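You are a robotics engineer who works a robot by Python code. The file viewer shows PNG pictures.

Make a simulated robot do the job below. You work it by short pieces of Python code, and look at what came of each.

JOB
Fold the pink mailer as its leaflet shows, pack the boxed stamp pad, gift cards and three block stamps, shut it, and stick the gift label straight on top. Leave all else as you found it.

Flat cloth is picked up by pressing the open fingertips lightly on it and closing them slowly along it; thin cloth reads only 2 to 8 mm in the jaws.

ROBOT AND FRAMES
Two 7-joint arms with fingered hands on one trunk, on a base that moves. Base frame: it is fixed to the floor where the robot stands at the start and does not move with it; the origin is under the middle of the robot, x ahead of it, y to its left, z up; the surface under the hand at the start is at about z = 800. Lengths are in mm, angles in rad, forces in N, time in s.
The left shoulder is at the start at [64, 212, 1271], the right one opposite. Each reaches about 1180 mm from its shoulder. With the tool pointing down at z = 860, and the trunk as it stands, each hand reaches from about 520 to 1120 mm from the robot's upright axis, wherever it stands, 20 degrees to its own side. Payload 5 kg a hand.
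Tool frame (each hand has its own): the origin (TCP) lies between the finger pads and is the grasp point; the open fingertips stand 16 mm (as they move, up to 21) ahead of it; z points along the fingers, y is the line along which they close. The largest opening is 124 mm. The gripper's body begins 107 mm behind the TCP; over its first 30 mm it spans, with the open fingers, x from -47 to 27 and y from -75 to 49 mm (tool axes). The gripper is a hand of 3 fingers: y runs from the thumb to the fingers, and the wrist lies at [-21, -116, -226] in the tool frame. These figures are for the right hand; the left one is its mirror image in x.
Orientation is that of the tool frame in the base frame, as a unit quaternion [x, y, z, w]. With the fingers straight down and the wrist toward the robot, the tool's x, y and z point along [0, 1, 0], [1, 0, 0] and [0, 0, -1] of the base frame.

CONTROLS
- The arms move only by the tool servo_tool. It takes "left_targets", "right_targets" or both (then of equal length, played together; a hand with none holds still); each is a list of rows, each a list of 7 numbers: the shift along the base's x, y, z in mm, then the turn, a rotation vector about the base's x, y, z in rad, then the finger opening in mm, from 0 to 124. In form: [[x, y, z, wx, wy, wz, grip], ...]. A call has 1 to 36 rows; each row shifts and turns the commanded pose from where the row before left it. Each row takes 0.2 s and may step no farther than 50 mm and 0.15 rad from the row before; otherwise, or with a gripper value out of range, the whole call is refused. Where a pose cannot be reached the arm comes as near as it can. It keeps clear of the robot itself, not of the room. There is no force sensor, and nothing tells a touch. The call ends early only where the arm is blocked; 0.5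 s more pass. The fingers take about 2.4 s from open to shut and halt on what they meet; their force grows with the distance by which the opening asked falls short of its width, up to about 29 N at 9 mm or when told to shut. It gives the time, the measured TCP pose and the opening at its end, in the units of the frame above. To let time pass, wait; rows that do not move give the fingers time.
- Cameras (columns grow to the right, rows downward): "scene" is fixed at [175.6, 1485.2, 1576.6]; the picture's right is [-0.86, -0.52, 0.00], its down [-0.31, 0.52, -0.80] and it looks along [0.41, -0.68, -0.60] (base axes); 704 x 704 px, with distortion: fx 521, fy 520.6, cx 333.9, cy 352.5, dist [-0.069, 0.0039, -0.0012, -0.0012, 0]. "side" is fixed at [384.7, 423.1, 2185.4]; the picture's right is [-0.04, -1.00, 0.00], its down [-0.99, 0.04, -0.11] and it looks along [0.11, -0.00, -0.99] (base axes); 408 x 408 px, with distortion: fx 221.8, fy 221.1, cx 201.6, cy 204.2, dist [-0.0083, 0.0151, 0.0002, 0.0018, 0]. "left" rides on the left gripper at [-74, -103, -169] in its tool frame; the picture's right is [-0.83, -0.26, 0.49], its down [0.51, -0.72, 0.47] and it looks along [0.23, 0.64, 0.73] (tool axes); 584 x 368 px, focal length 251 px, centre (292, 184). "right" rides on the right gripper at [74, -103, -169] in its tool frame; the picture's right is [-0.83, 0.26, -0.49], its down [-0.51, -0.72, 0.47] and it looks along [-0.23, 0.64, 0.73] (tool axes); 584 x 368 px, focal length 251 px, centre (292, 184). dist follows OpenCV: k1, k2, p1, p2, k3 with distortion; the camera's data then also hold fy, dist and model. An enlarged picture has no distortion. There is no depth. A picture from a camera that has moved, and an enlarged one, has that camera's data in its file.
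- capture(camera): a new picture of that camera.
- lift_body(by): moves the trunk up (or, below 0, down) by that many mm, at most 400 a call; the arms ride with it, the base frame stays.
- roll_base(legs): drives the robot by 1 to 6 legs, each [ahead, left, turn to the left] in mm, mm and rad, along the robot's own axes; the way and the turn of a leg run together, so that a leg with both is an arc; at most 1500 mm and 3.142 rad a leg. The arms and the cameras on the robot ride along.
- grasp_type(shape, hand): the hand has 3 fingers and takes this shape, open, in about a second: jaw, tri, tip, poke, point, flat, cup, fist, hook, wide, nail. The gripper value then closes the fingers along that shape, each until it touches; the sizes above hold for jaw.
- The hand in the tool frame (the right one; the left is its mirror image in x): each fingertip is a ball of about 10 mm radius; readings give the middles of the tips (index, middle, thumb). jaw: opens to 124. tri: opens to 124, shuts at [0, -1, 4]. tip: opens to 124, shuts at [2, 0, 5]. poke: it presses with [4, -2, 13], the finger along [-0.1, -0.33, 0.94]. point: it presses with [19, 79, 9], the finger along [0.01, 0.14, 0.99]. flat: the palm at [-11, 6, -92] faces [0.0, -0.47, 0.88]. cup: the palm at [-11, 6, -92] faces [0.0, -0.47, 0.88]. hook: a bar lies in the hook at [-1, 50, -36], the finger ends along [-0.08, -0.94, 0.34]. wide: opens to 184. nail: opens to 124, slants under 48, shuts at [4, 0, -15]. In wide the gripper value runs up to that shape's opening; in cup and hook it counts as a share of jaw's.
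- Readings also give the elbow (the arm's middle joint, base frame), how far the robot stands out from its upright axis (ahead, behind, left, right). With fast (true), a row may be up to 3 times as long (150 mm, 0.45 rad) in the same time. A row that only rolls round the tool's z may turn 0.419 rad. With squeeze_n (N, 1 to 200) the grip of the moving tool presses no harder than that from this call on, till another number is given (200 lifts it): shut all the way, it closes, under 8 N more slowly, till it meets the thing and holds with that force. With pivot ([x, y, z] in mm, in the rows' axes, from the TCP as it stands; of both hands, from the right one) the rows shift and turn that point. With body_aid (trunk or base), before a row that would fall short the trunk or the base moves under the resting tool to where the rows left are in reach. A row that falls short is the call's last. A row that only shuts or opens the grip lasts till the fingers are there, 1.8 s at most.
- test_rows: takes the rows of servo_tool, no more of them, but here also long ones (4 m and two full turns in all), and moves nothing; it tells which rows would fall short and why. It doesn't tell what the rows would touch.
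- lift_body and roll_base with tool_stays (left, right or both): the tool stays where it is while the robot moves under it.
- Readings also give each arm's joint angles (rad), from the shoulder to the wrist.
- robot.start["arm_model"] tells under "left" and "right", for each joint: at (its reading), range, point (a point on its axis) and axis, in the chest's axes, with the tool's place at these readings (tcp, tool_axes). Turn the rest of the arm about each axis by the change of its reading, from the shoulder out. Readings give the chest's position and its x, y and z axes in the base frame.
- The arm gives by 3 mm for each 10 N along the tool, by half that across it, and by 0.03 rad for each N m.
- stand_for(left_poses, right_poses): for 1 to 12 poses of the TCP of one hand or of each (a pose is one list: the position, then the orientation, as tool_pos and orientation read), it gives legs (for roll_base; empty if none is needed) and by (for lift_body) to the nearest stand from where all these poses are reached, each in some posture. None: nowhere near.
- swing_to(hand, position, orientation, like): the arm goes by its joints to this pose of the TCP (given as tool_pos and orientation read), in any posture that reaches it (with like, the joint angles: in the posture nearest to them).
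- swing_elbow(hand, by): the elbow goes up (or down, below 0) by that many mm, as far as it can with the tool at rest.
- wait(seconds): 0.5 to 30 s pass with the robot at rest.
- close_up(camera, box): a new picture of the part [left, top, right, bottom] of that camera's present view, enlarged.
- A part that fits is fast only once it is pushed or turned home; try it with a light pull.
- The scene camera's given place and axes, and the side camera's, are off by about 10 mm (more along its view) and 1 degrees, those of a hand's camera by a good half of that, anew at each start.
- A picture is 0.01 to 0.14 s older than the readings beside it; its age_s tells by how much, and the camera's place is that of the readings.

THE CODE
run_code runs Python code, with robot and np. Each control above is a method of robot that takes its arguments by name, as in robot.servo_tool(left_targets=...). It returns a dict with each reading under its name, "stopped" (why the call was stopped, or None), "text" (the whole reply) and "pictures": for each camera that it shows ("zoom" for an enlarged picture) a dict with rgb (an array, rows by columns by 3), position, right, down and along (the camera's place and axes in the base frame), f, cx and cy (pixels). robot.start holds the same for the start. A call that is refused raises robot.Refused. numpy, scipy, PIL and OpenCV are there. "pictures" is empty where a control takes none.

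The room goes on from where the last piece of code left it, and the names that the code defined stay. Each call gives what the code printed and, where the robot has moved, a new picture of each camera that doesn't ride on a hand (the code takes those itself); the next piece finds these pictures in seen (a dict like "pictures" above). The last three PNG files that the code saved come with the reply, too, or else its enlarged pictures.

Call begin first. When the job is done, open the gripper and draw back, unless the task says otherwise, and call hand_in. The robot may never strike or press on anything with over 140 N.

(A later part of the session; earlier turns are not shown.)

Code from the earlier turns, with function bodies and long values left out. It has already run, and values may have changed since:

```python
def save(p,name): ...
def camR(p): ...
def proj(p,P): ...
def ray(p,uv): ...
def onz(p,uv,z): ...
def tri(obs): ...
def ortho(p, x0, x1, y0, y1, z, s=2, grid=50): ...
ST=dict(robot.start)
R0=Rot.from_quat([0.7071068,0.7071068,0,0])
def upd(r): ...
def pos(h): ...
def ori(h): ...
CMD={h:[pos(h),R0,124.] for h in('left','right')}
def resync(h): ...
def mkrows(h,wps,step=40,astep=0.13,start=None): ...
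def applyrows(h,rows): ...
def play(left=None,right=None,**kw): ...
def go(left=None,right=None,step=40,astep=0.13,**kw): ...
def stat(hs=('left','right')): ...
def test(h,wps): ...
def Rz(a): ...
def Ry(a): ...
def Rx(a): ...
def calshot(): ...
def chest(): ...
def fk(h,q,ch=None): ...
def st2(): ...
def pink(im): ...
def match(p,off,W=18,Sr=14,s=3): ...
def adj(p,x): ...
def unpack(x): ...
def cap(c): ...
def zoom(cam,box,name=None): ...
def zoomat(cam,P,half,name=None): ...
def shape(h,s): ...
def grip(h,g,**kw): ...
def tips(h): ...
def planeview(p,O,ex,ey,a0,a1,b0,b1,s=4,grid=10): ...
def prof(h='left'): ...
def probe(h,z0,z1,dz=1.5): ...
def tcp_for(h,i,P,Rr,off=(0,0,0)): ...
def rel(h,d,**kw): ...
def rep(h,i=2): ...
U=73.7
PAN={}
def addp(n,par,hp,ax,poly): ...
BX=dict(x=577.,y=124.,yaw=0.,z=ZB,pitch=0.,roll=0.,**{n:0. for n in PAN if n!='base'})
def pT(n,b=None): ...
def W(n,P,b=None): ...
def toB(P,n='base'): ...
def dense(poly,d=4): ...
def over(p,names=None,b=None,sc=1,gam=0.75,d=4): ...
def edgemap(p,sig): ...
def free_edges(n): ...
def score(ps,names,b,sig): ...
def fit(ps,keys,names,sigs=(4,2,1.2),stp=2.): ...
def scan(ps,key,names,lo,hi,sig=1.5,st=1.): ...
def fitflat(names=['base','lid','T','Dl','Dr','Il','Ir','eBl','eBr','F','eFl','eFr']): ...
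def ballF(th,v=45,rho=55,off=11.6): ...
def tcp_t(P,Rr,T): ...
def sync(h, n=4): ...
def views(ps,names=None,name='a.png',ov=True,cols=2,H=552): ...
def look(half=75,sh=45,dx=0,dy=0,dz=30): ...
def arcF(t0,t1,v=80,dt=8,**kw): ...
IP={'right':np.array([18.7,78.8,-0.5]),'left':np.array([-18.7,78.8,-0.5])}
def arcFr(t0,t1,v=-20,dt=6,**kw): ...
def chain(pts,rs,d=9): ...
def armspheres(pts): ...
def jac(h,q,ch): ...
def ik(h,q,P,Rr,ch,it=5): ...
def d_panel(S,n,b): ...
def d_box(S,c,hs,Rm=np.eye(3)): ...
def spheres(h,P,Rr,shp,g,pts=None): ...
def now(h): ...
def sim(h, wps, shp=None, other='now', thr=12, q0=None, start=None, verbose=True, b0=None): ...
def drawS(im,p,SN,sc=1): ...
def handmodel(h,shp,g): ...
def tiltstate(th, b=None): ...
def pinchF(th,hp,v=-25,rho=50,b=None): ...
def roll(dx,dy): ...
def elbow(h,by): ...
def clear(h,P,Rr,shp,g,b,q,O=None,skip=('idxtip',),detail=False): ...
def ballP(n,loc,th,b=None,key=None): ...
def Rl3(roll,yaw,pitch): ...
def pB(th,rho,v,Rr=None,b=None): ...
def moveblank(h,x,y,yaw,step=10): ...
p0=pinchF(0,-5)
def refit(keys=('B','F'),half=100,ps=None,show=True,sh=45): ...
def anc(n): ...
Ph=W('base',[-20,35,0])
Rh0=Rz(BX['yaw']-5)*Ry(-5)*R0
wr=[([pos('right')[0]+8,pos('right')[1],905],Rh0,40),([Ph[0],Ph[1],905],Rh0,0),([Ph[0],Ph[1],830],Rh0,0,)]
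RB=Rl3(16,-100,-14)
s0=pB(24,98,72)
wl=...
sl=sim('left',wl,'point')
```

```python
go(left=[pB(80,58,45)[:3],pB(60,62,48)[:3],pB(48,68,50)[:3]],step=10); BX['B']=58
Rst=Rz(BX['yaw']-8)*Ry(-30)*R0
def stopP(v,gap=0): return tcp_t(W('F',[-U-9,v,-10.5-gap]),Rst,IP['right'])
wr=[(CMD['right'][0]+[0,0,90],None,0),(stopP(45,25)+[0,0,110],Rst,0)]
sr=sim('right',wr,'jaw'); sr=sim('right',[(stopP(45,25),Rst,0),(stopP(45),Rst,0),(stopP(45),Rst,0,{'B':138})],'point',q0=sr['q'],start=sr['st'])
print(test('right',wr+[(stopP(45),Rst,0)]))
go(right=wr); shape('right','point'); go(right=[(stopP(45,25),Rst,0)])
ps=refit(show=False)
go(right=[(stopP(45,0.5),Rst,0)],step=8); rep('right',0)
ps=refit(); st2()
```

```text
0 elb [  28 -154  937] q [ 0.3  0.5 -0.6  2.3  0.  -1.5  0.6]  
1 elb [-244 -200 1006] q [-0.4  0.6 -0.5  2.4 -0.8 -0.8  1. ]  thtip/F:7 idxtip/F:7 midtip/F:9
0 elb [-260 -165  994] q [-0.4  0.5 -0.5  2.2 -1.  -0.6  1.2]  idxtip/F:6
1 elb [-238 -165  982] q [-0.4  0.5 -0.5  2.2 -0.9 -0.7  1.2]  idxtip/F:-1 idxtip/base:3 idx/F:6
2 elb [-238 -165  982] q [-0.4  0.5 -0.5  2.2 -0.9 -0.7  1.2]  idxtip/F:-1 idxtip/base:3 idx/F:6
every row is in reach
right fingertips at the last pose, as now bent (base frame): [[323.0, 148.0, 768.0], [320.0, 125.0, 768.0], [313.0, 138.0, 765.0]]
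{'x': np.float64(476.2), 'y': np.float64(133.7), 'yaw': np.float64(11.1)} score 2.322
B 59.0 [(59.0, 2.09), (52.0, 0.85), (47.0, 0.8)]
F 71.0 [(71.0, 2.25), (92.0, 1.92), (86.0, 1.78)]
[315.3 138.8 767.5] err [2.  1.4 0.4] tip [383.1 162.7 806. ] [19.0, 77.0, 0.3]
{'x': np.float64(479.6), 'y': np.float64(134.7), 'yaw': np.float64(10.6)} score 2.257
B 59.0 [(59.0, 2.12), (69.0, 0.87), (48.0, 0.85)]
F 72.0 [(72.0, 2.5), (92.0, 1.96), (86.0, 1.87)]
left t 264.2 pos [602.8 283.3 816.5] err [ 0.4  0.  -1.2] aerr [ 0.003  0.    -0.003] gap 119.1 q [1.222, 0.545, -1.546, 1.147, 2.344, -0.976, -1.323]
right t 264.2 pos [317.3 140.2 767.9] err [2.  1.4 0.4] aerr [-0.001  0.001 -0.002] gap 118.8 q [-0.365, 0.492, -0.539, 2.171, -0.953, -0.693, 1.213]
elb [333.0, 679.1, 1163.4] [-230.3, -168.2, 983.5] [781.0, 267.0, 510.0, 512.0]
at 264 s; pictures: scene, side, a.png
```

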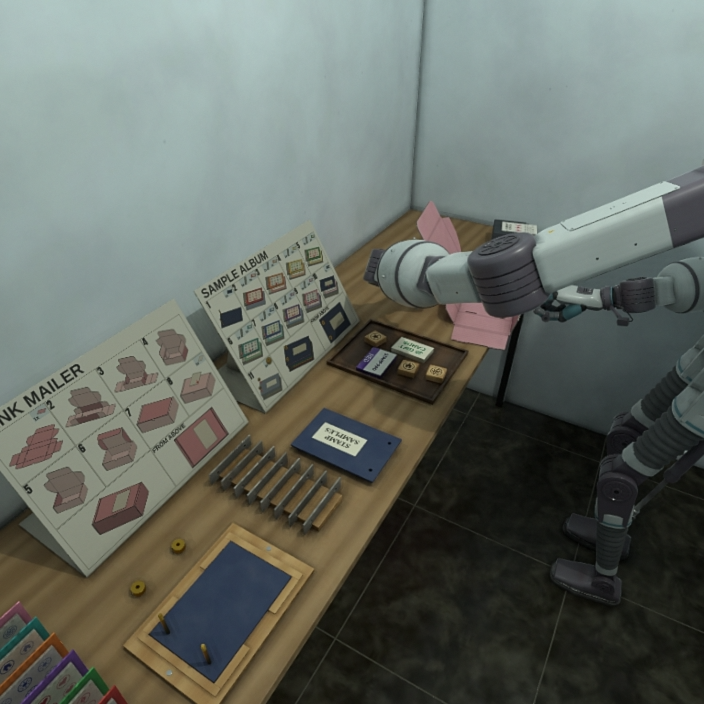

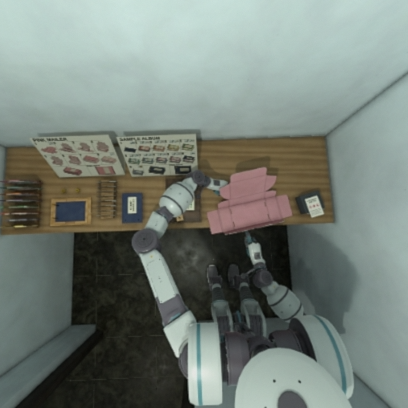

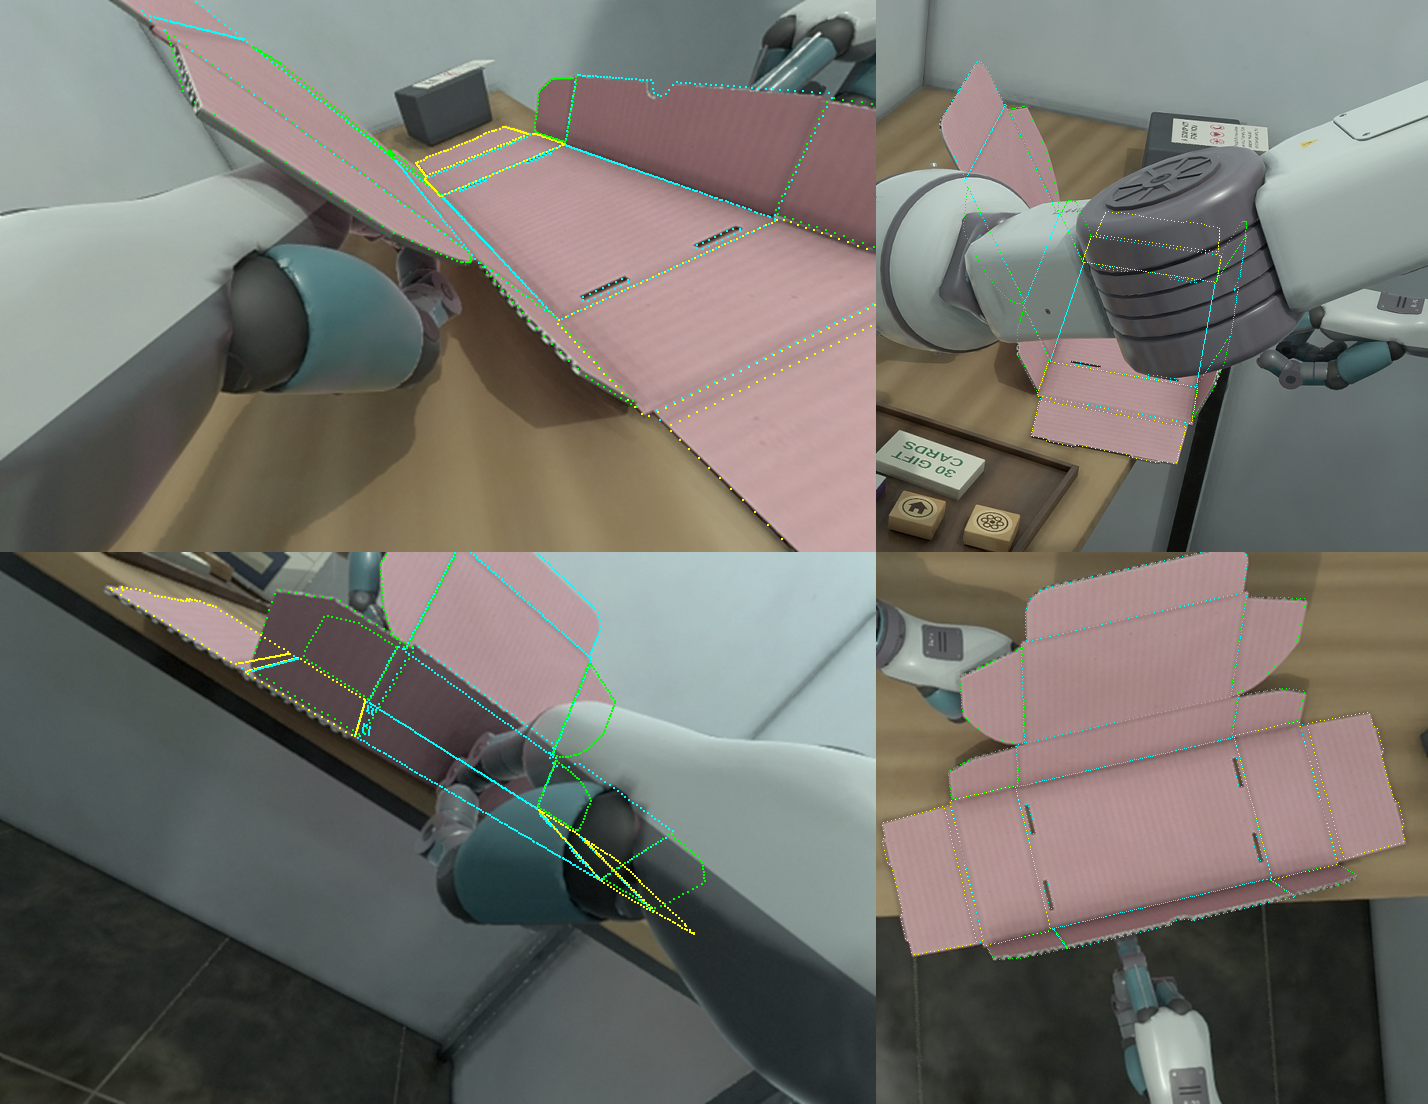

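```python
rel('right',[-2,0,6])
go(left=[pB(60,62,46)[:3],pB(75,58,45)[:3],pB(90,57,45)[:3],pB(105,57,45)[:3],pB(120,57,45)[:3]],step=6); rep('left',0); BX['B']=116
ps=refit(); st2()
```

```text
[536.5 264.5 830. ] err [1.1 1.4 0.3] tip [526.5 191.4 856.8] [-19.2, 77.5, 0.1]
{'x': np.float64(476.2), 'y': np.float64(132.1), 'yaw': np.float64(10.1)} score 1.845
B 114.0 [(114.0, 1.77), (95.0, 1.15), (121.0, 0.92)]
F 73.0 [(73.0, 1.98), (77.0, 1.89), (92.0, 1.84)]
left t 268.1 pos [537.6 265.9 830.3] err [1.1 1.4 0.3] aerr [ 0.003 -0.     0.007] gap 119.1 q [1.23, 0.648, -1.6, 1.412, 2.297, -0.82, -1.208]
right t 268.1 pos [313.3 139.9 774.2] err [0.  1.1 0.7] aerr [0.001 0.001 0.002] gap 0.3 q [-0.37, 0.496, -0.539, 2.19, -0.948, -0.7, 1.203]
elb [311.5, 723.7, 1174.5] [-231.5, -174.9, 986.1] [720.0, 269.0, 554.0, 514.0]
at 268 s; pictures: scene, side, a.png
```

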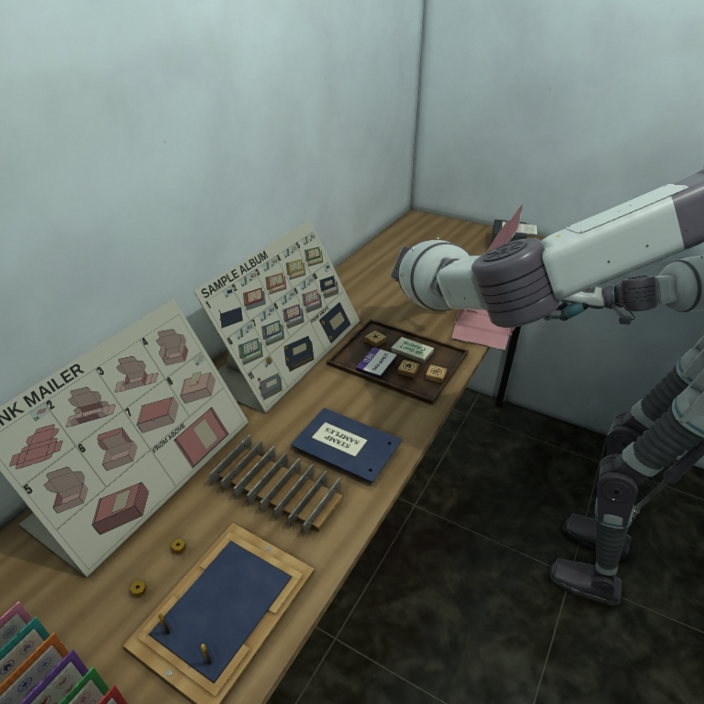

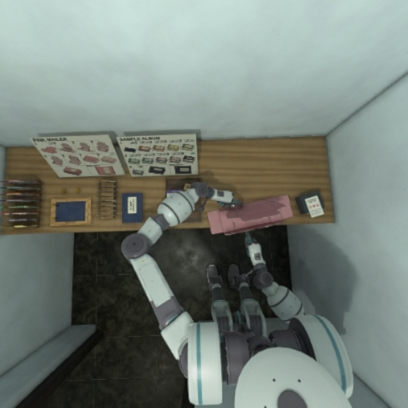

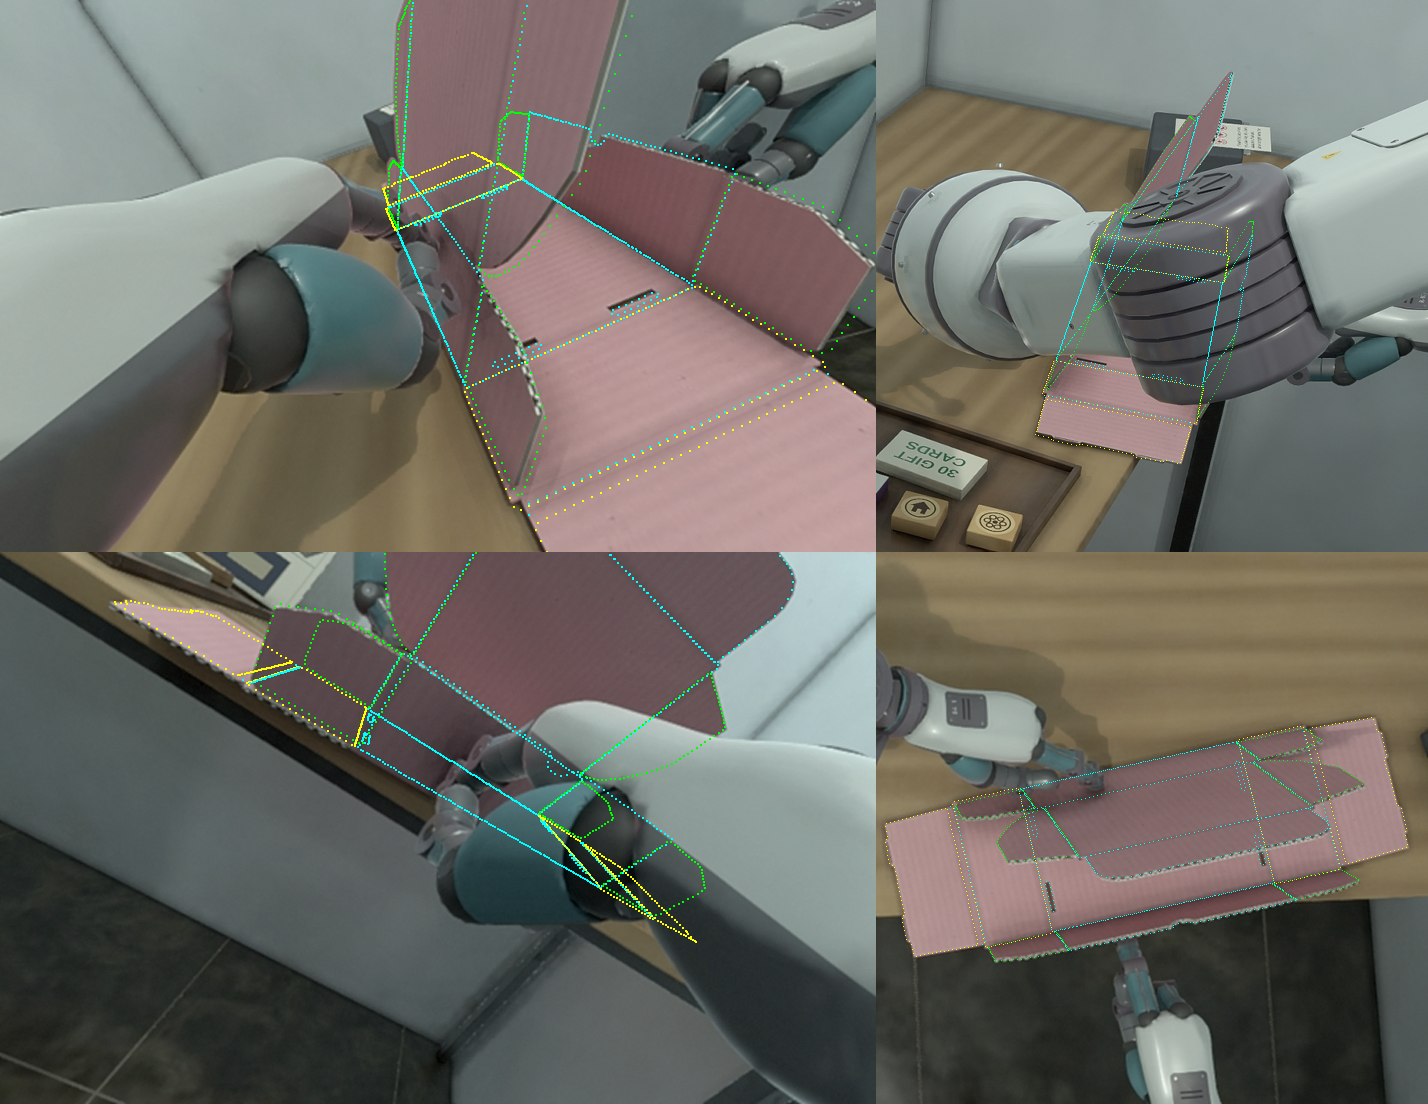

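```python
go(left=[pB(124,57,45)[:3],pB(133,57,45)[:3]],step=5); BX['B']=130
ps=refit(keys=('B',),show=False); scan(ps,'B',['eBl','eBr'],110,150); scan(ps,'lid',['lid','T','Dl','Dr'],-10,15); BX['lid']=0
go(left=[pB(t,58,45)[:3] for t in (120,105,90,75)],step=7); BX['B']=88
ps=refit(keys=('B',)); st2()
```

```text
{'x': np.float64(474.6), 'y': np.float64(130.2), 'yaw': np.float64(9.1)} score 1.867
B 127.0 [(127.0, 1.76), (142.0, 0.96), (139.0, 0.93)]
B 127.0 [(127.0, 1.72), (125.0, 1.68), (146.0, 1.17)]
lid 0.0 [(0.0, 1.78)]
{'x': np.float64(477.6), 'y': np.float64(129.6), 'yaw': np.float64(8.5)} score 2.236
B 84.0 [(84.0, 1.92), (95.0, 1.05), (78.0, 1.04)]
left t 272.7 pos [578.6 265.9 828.4] err [ 1.6 -0.   0.5] aerr [-0.001  0.    -0.003] gap 0.0 q [1.241, 0.585, -1.576, 1.274, 2.328, -0.901, -1.26]
right t 272.7 pos [315.5 141.2 775. ] err [2.2 2.4 1.5] aerr [-0.002 -0.    -0.005] gap 0.3 q [-0.367, 0.496, -0.539, 2.192, -0.944, -0.702, 1.201]
elb [327.2, 697.0, 1171.8] [-233.6, -172.6, 982.7] [759.0, 269.0, 527.0, 514.0]
at 273 s; pictures: scene, side, a.png
```

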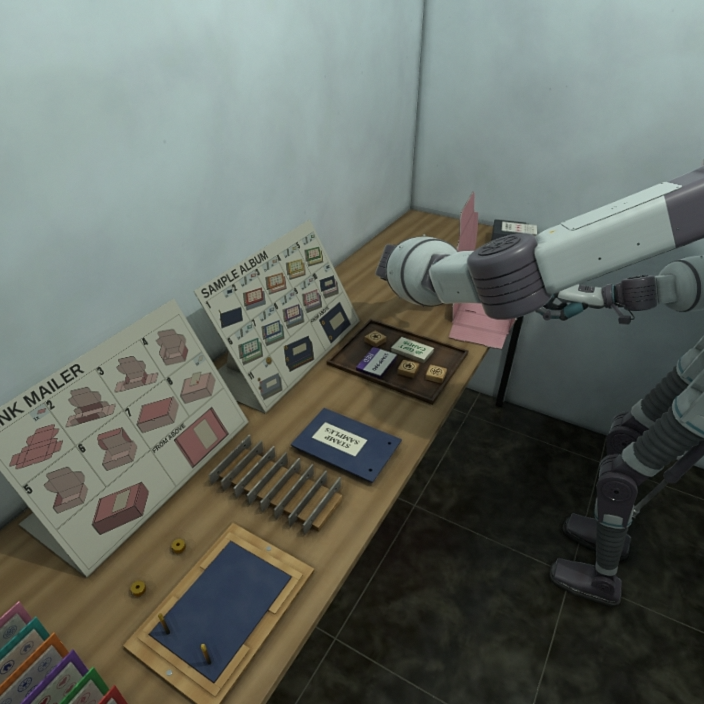

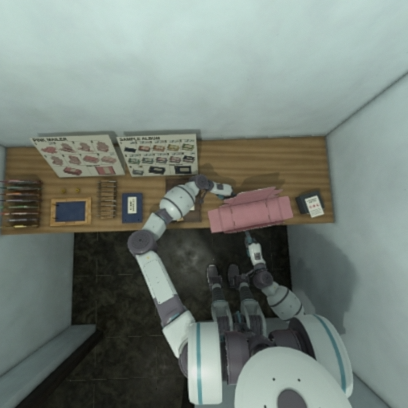

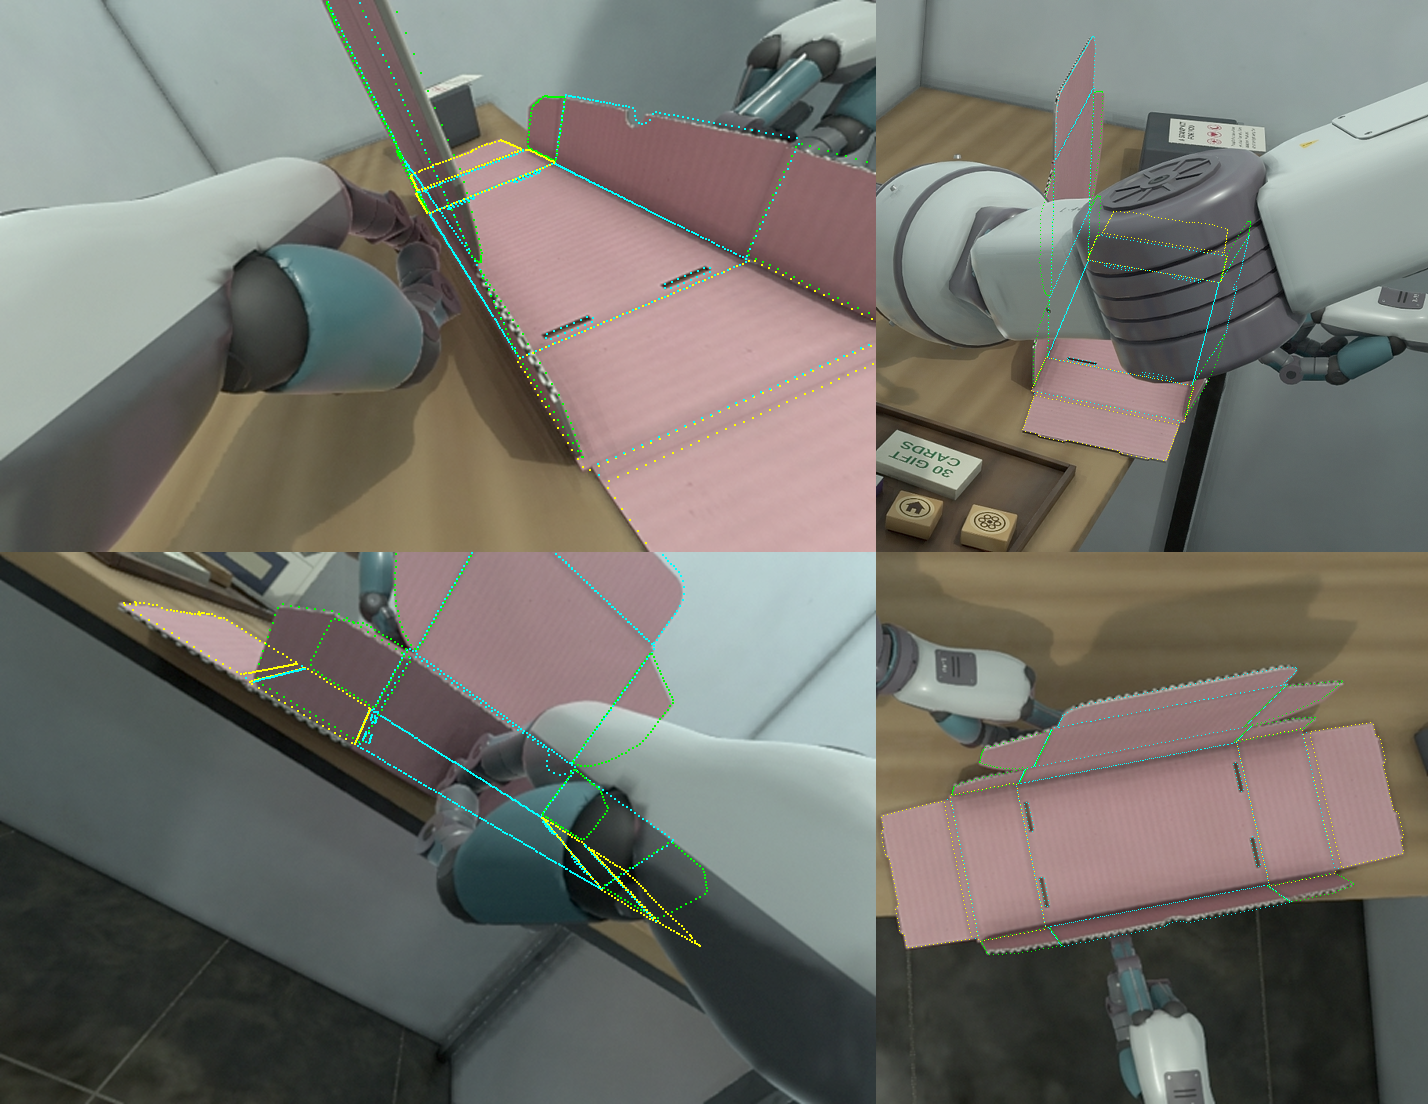

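```python
go(left=[pB(t,57,45)[:3] for t in (90,105,120,132)],step=7); BX['B']=125
ps=refit(keys=('B',),show=False); d=133.5-BX['B']
go(left=[pB(132+d,57,45)[:3]],step=4); BX['B']=133
ps=refit(keys=('B',),show=False)
go(left=[pB(t,58,45)[:3] for t in (120,105,90,78)],step=7); BX['B']=88
ps=refit(keys=('B',)); st2()
```

```text
{'x': np.float64(474.4), 'y': np.float64(126.0), 'yaw': np.float64(7.6)} score 1.738
B 127.0 [(127.0, 1.68), (141.0, 0.97), (148.0, 0.95)]
{'x': np.float64(474.4), 'y': np.float64(126.0), 'yaw': np.float64(6.8)} score 1.766
B 134.0 [(134.0, 1.74), (142.0, 1.02), (155.0, 0.92)]
{'x': np.float64(477.5), 'y': np.float64(125.7), 'yaw': np.float64(6.0)} score 2.163
B 96.0 [(96.0, 2.12), (82.0, 1.17), (70.0, 1.02)]
left t 278.9 pos [575.9 257.8 829.7] err [-0.5  0.3  0.5] aerr [-0.001  0.    -0.003] gap 118.9 q [1.243, 0.578, -1.576, 1.279, 2.325, -0.894, -1.248]
right t 278.9 pos [315.1 140.9 773.8] err [1.8 2.1 0.3] aerr [ 0.002  0.001 -0.001] gap 0.3 q [-0.368, 0.496, -0.539, 2.192, -0.944, -0.703, 1.199]
elb [324.8, 693.4, 1172.3] [-235.1, -170.6, 982.9] [758.0, 268.0, 524.0, 514.0]
at 279 s; pictures: scene, side, a.png
```

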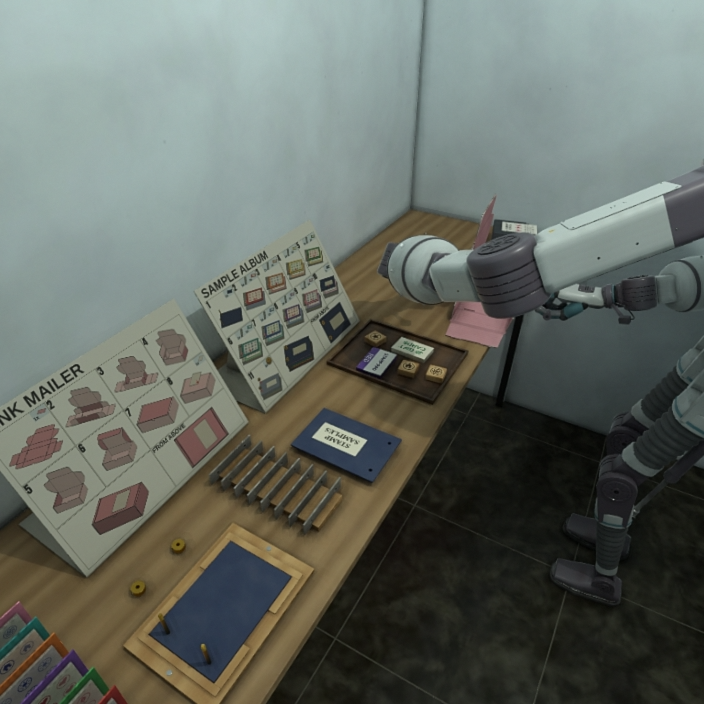

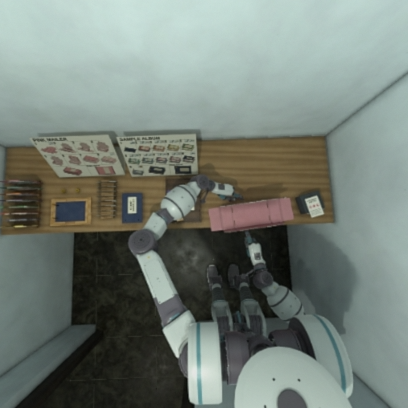

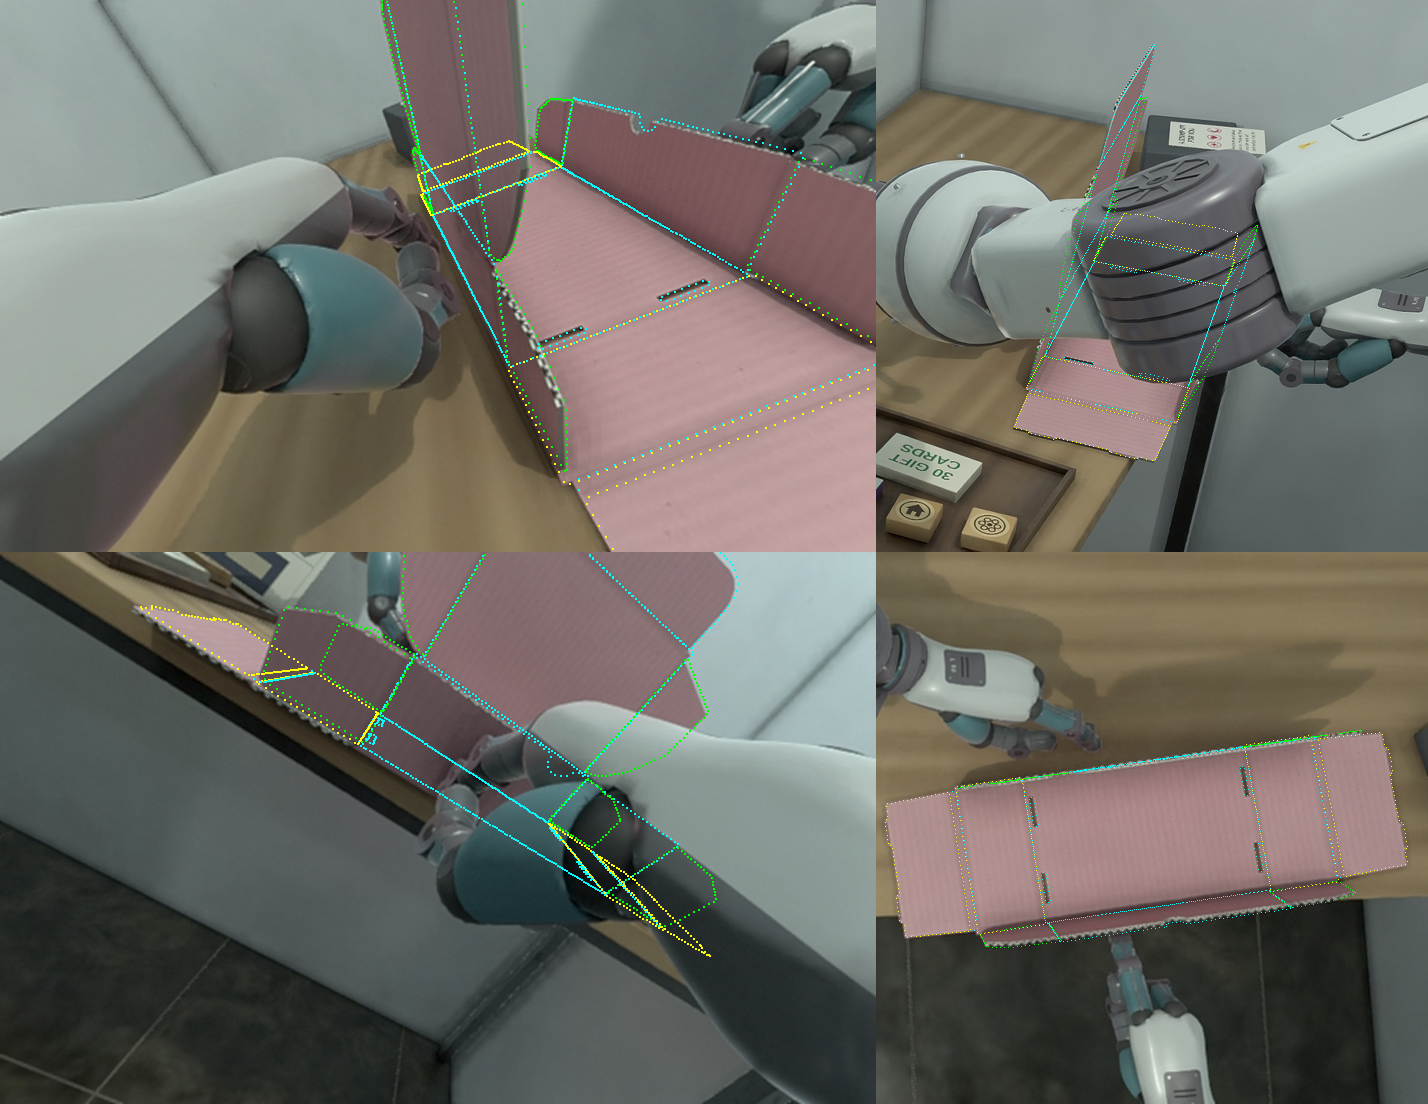

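```python
RBs=Rl3(12,-100,-4)
Ps=tcp_t(W('B',[U+15,35,-11.5]),RBs,IP['left'])
sl=sim('left',[(Ps+[8,0,0],RBs,0),(Ps,RBs,0)],'point')
Rq=Rz(BX['yaw']-5)*Ry(-38)*R0
def pF(t,v=35,rho=56): return (tcp_t(ballF(t,v,rho),Rq,IP['right']),Rq,0,{'F':max(t,72)})
wr=[(CMD['right'][0]+[-25,0,0],None,0),pF(58),pF(72),pF(95),pF(115),pF(135)]
sr=sim('right',wr,'point',other=sl['S'])
go(left=[(Ps+[8,0,0],RBs,0),(Ps,RBs,0)],step=12)
go(right=[w[:3] for w in wr[:2]],step=15)
go(right=[pF(t)[:3] for t in (72,85,100,112,125)],step=6); BX['F']=118; BX['B']=100
ps=refit(); st2()
```

```text
0 elb [ 362  651 1192] q [ 1.3  0.5 -1.7  1.2  2.2 -0.9 -1.2]  idxtip/table:8 idxtip/B:8
1 elb [ 360  657 1193] q [ 1.3  0.5 -1.7  1.3  2.2 -0.9 -1.2]  idxtip/B:-0 idx/B:7 idxtip/table:8 idxtip/base:9 thtip/B:11
0 elb [-257 -173  997] q [-0.4  0.5 -0.5  2.2 -1.  -0.7  1.2]  
1 elb [-281 -148  999] q [-0.5  0.4 -0.5  2.2 -1.3 -0.6  1.4]  
2 elb [-272 -149  994] q [-0.5  0.4 -0.5  2.2 -1.2 -0.6  1.4]  idxtip/F:-0 idx/F:9
3 elb [-253 -149  983] q [-0.4  0.4 -0.5  2.2 -1.1 -0.6  1.3]  idxtip/F:-0
4 elb [-235 -146  972] q [-0.4  0.4 -0.5  2.2 -1.1 -0.6  1.3]  idxtip/F:-0
5 elb [-219 -142  963] q [-0.3  0.4 -0.5  2.1 -1.1 -0.6  1.3]  idxtip/F:-0
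{'x': np.float64(482.9), 'y': np.float64(125.4), 'yaw': np.float64(4.7)} score 2.04
B 96.0 [(96.0, 2.13), (84.0, 1.28), (82.0, 1.27)]
F 122.0 [(122.0, 2.13), (141.0, 1.71), (135.0, 1.66)]
left t 284.7 pos [582.4 247.8 806.1] err [3.2 1.7 0.1] aerr [-0.001 -0.003  0.007] gap 0.0 q [1.326, 0.492, -1.7, 1.25, 2.175, -0.899, -1.19]
right t 284.7 pos [363.5 138.4 808.2] err [1.9 3.  2.2] aerr [ 0.002 -0.01   0.007] gap 119.0 q [-0.339, 0.431, -0.487, 2.168, -1.096, -0.632, 1.288]
elb [360.8, 657.4, 1195.0] [-226.0, -144.8, 968.3] [773.0, 261.0, 493.0, 484.0]
at 285 s; pictures: scene, side, a.png
```

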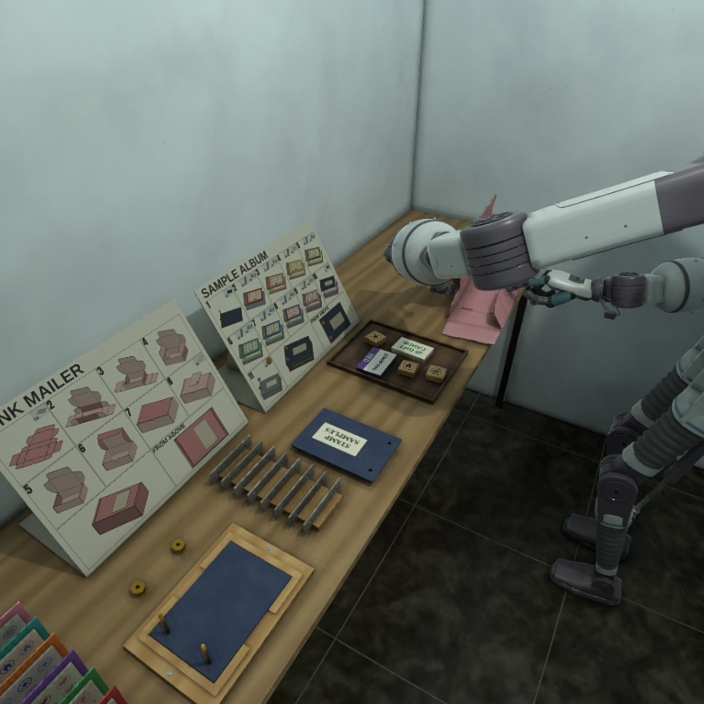

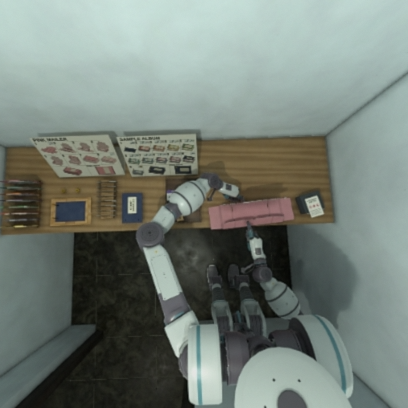

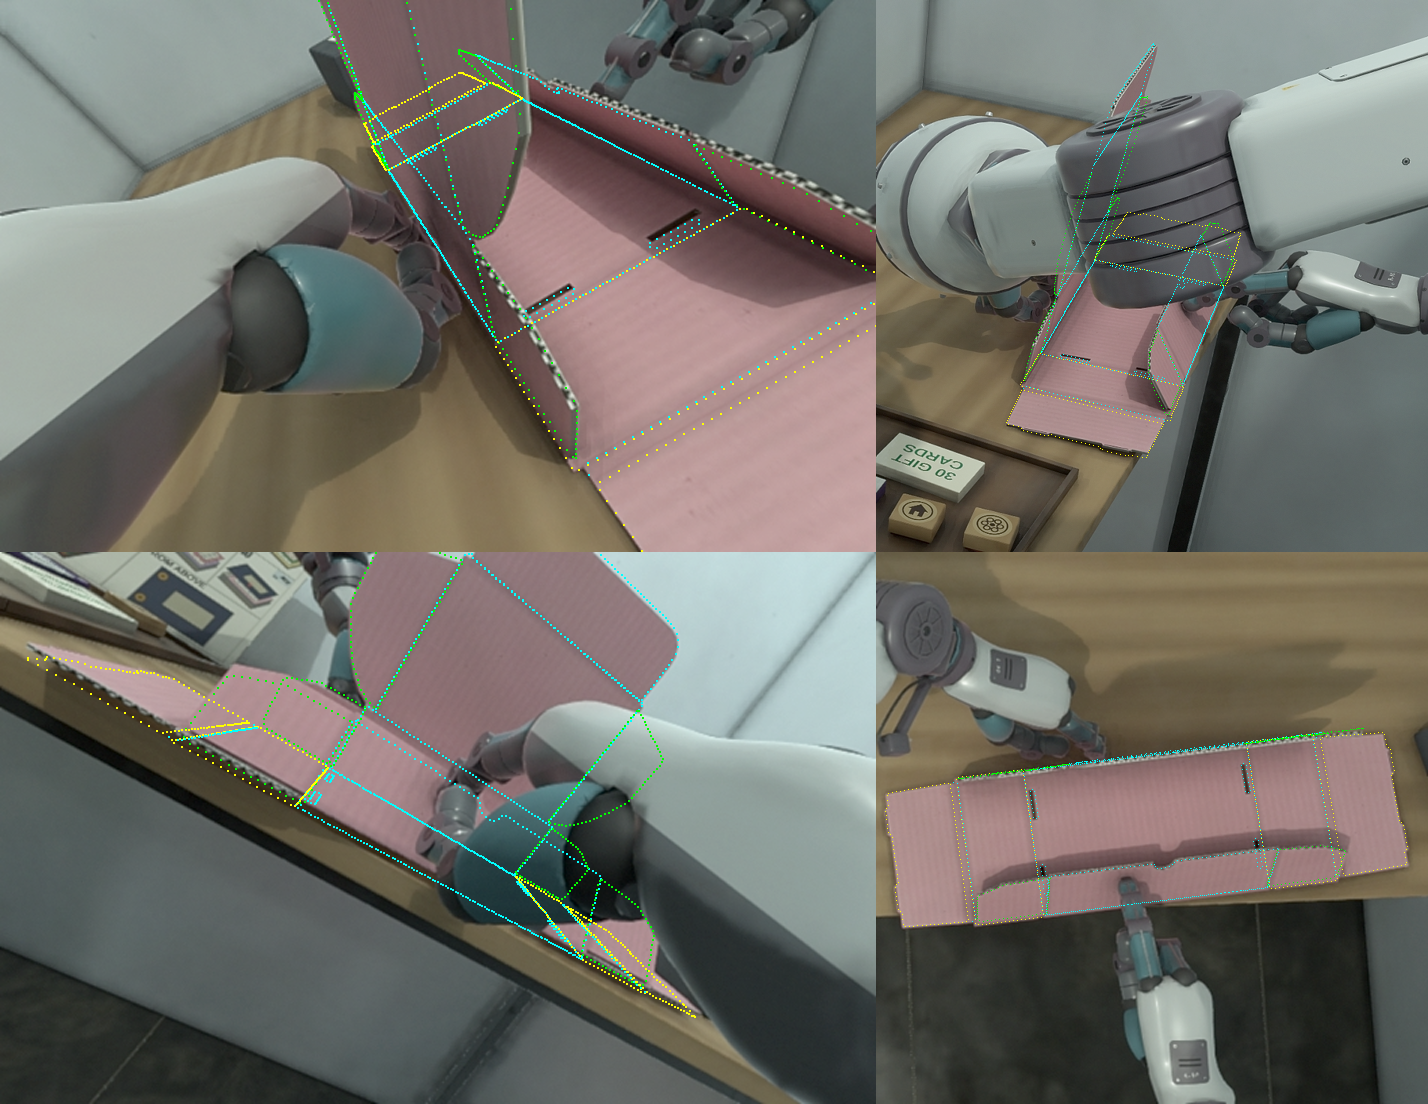

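```python
go(right=[pF(129)[:3]],step=4); BX['F']=128
ps=refit(keys=('F',),show=False)
go(right=[pF(t)[:3] for t in (112,95,80,68)],step=7); BX['F']=88
ps=refit(); st2()
```

```text
{'x': np.float64(481.6), 'y': np.float64(127.0), 'yaw': np.float64(4.4)} score 2.077
F 128.0 [(128.0, 2.14), (145.0, 1.65), (136.0, 1.6)]
{'x': np.float64(478.0), 'y': np.float64(126.6), 'yaw': np.float64(3.8)} score 2.207
B 96.0 [(96.0, 2.14), (80.0, 1.21), (83.0, 1.19)]
F 91.0 [(91.0, 2.2), (95.0, 1.99), (88.0, 1.97)]
left t 288.4 pos [580.4 246.7 806.7] err [1.2 0.6 0.7] aerr [-0.004 -0.003  0.001] gap 0.0 q [1.326, 0.492, -1.698, 1.25, 2.176, -0.904, -1.196]
right t 288.4 pos [313.9 135.  802.1] err [1.5 1.  1. ] aerr [-0.002 -0.002  0.005] gap 118.8 q [-0.454, 0.426, -0.475, 2.197, -1.227, -0.609, 1.375]
elb [357.7, 655.6, 1192.1] [-271.3, -144.5, 989.3] [773.0, 309.0, 493.0, 482.0]
at 288 s; pictures: scene, side, a.png
```

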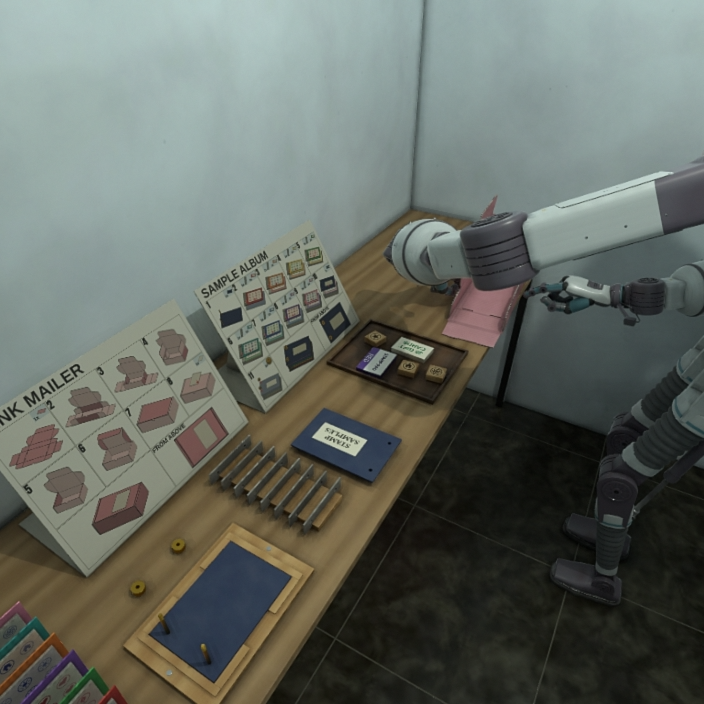

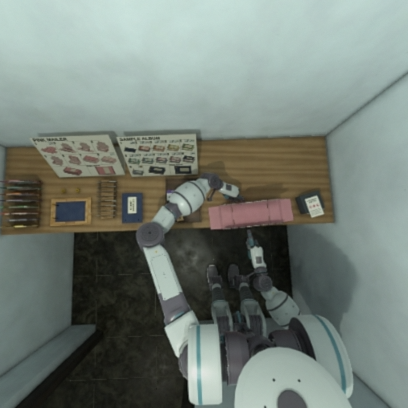

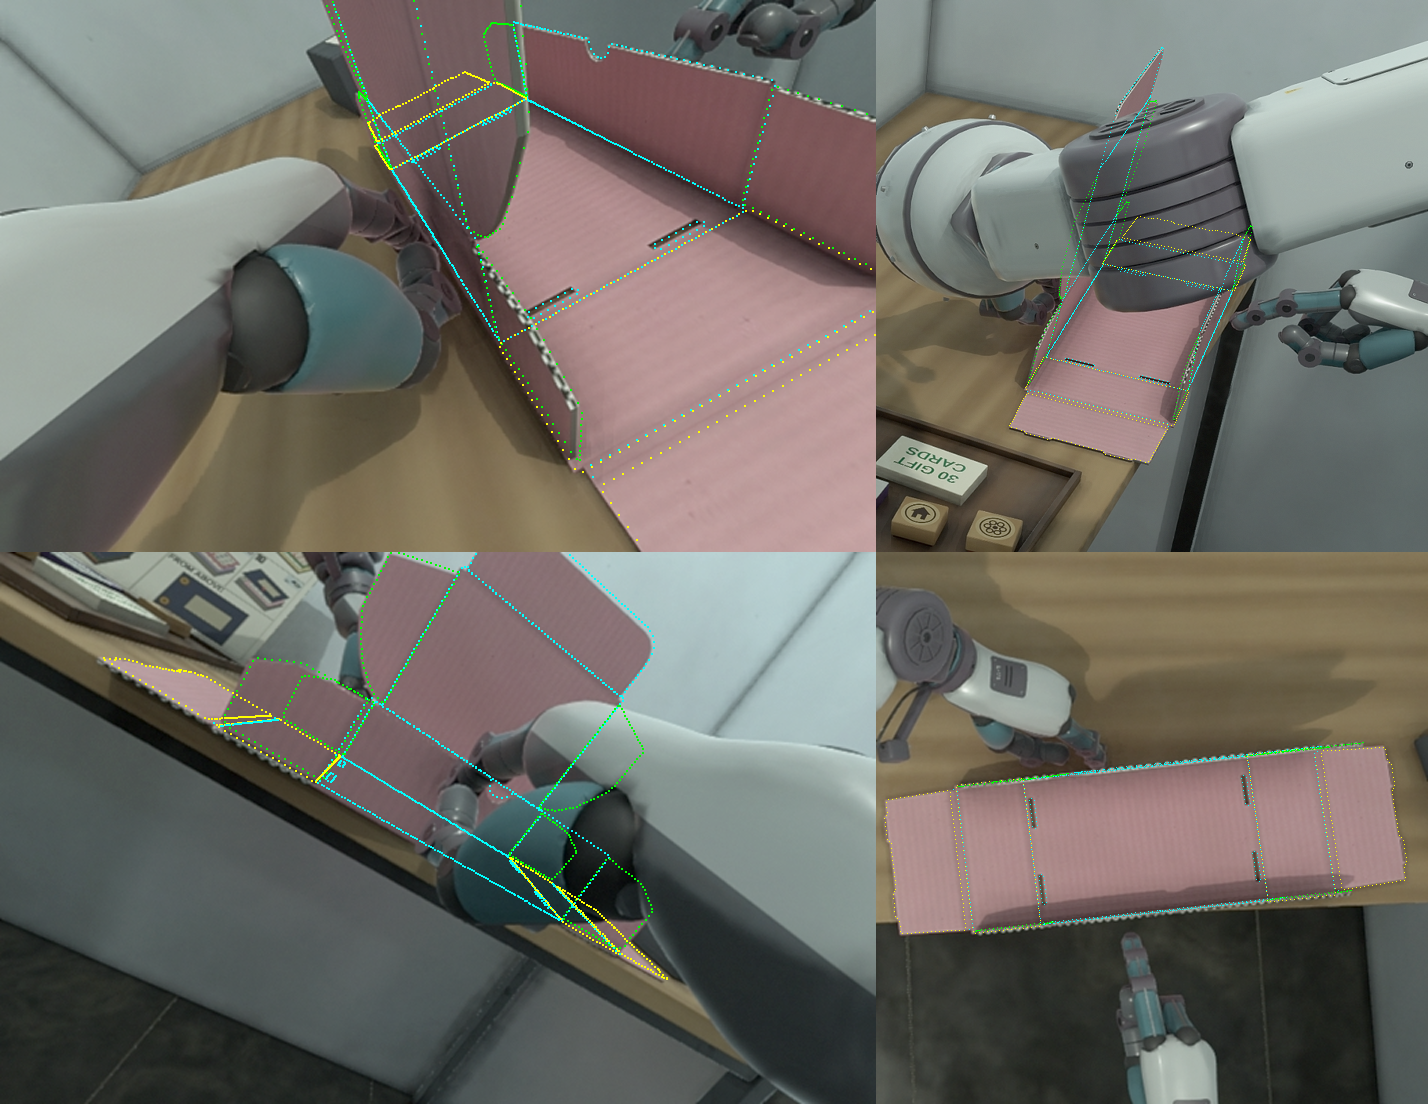

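```python
Ph=W('base',[-12,-35,0]); Rh0=Rz(0)*Ry(0)*R0
wr=[(CMD['right'][0]+[10,-30,120],Ry(-20)*R0,0),([Ph[0],Ph[1],910],Rh0,0)]
sr=sim('right',wr,'point'); sr=sim('right',[([Ph[0],Ph[1],819],Rh0,0)],'jaw',q0=sr['q'],start=sr['st'])
def search(h,targets,rolls,yaws,pitches,shp='point',T=None,O=None,g=0,top=6,q=None,skip=('idxtip',),f=None):
    T=IP[h] if T is None else T; q=q if q is not None else ST[h+'_joint angles']; res=[]; f=f or Rl3
    for ro in rolls:
        for ya in yaws:
            for pi in pitches:
                Rr=f(ro,ya,pi); worst=(1e9,); qq=q
                for P,b in targets:
                    c,e,qq=clear(h,tcp_t(P,Rr,T),Rr,shp,g,b,qq,O,skip)
                    if e>0.01: c=(-99,'ik','')
                    if c[0]<worst[0]: worst=c
                    if worst[0]<-15: break
                res.append((round(float(worst[0]),1),ro,ya,pi,worst[1],str(worst[2])))
    for r in sorted(res,reverse=True)[:top]: print(r)
search('left',[(ballP('B',[U+60,65,10],t),{**BX,'B':t}) for t in (100,60)],(-30,-15,0),(-75,-60,-45,-30),(-30,-15,0),O=sr['S'])
```

```text
0 elb [-169 -221  988] q [-0.2  0.6 -0.5  2.5 -0.4 -1.2  0.8] IKERR 0.093 
1 elb [  41 -190  957] q [ 0.3  0.5 -0.4  2.3  0.2 -1.5  0.6] IKERR 0.037 idx/lid:-11 idxtip/lid:-7 mid/lid:12 mid/T:12
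0 elb [   4 -186  949] q [ 0.2  0.5 -0.5  2.1  0.1 -1.3  0.7]  idxtip/base:2 midtip/base:2 idxtip/table:3 midtip/table:3 thtip/base:4 thtip/table:5
(7.9, -15, -45, -30, 'lid', 'idx')
(6.9, -30, -45, 0, 'lid', 'idx')
(5.7, -30, -45, -15, 'eFl', 'th')
(4.4, 0, -45, -30, 'lid', 'idx')
(4.1, 0, -30, -30, 'eFl', 'th')
(3.1, -30, -60, -15, 'Dl', 'mid')
at 288 s; pictures: none, as the robot has not moved
```

```python
def run(h,wps,shp=None,step=40,other='now',stop=-3,ignore=('tip',),**kw):
    s=sim(h,wps,shp,other=other); t=test(h,[w[:3] for w in wps])
    if 'every row' not in t: print(t); raise RuntimeError('reach')
    return go(**{h:[w[:3] for w in wps]},step=step,**kw)
go(right=[(CMD['right'][0]+[-10,-20,10],Ry(-25)*R0,0)]); shape('right','jaw'); grip('right',0)
wr=[([360,100,860],Ry(-10)*R0,0),([400,90,905],Rh0,0),([Ph[0],Ph[1],905],Rh0,0),([Ph[0],Ph[1],830],Rh0,0)]
sr=sim('right',wr,'jaw')
RI=Rl3(-18,-45,-25)
def pBi(t,rho=60,v=65): return (tcp_t(ballP('B',[U+rho,v,10],t),RI,IP['left']),RI,0,{'B':min(t,96)})
wl=[(CMD['left'][0]+[25,60,30],None,0),(CMD['left'][0]+[20,200,110],None,0),(pBi(110)[0]+[-10,130,110],RI,0),(pBi(115)[0]+[0,20,45],RI,0),pBi(112),pBi(96),pBi(60)]
sl=sim('left',wl,'point',other=sr['S'])
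```

```text
0 elb [-110 -217  972] q [-0.1  0.6 -0.5  2.4 -0.2 -1.3  0.8]  
1 elb [ -17 -210  963] q [ 0.1  0.6 -0.4  2.4  0.1 -1.5  0.7]  mid/F:8 idxtip/F:8 midtip/F:9
2 elb [  38 -191  959] q [ 0.3  0.5 -0.4  2.2  0.2 -1.5  0.6]  
3 elb [   7 -188  953] q [ 0.2  0.5 -0.5  2.1  0.1 -1.4  0.7]  
0 elb [ 350  683 1212] q [ 1.3  0.6 -1.7  1.2  2.2 -1.  -1.3]  idxtip/B:9
1 elb [ 302  775 1264] q [ 1.4  0.8 -1.6  1.3  2.3 -1.1 -1.3]  
2 elb [ 207  865 1307] q [ 1.6  1.1 -2.3  2.2  2.2  0.8 -1.2]  
3 elb [ 297  769 1236] q [ 1.4  0.8 -2.3  2.   2.3  1.  -1.2]  idxtip/Dl:7 idxtip/lid:11
4 elb [ 308  741 1204] q [ 1.3  0.7 -2.2  1.9  2.2  1.  -1.2]  th/eFl:-0
5 elb [ 311  741 1212] q [ 1.4  0.7 -2.2  1.9  2.3  0.9 -1.2]  idxtip/B:-0 idxtip/lid:2 idx/lid:9 idx/B:9
6 elb [ 319  735 1218] q [ 1.4  0.7 -2.2  1.9  2.3  0.9 -1.1]  idxtip/B:-1 idxtip/lid:3 idx/B:12 idx/lid:12
at 296 s; pictures: scene, side
```

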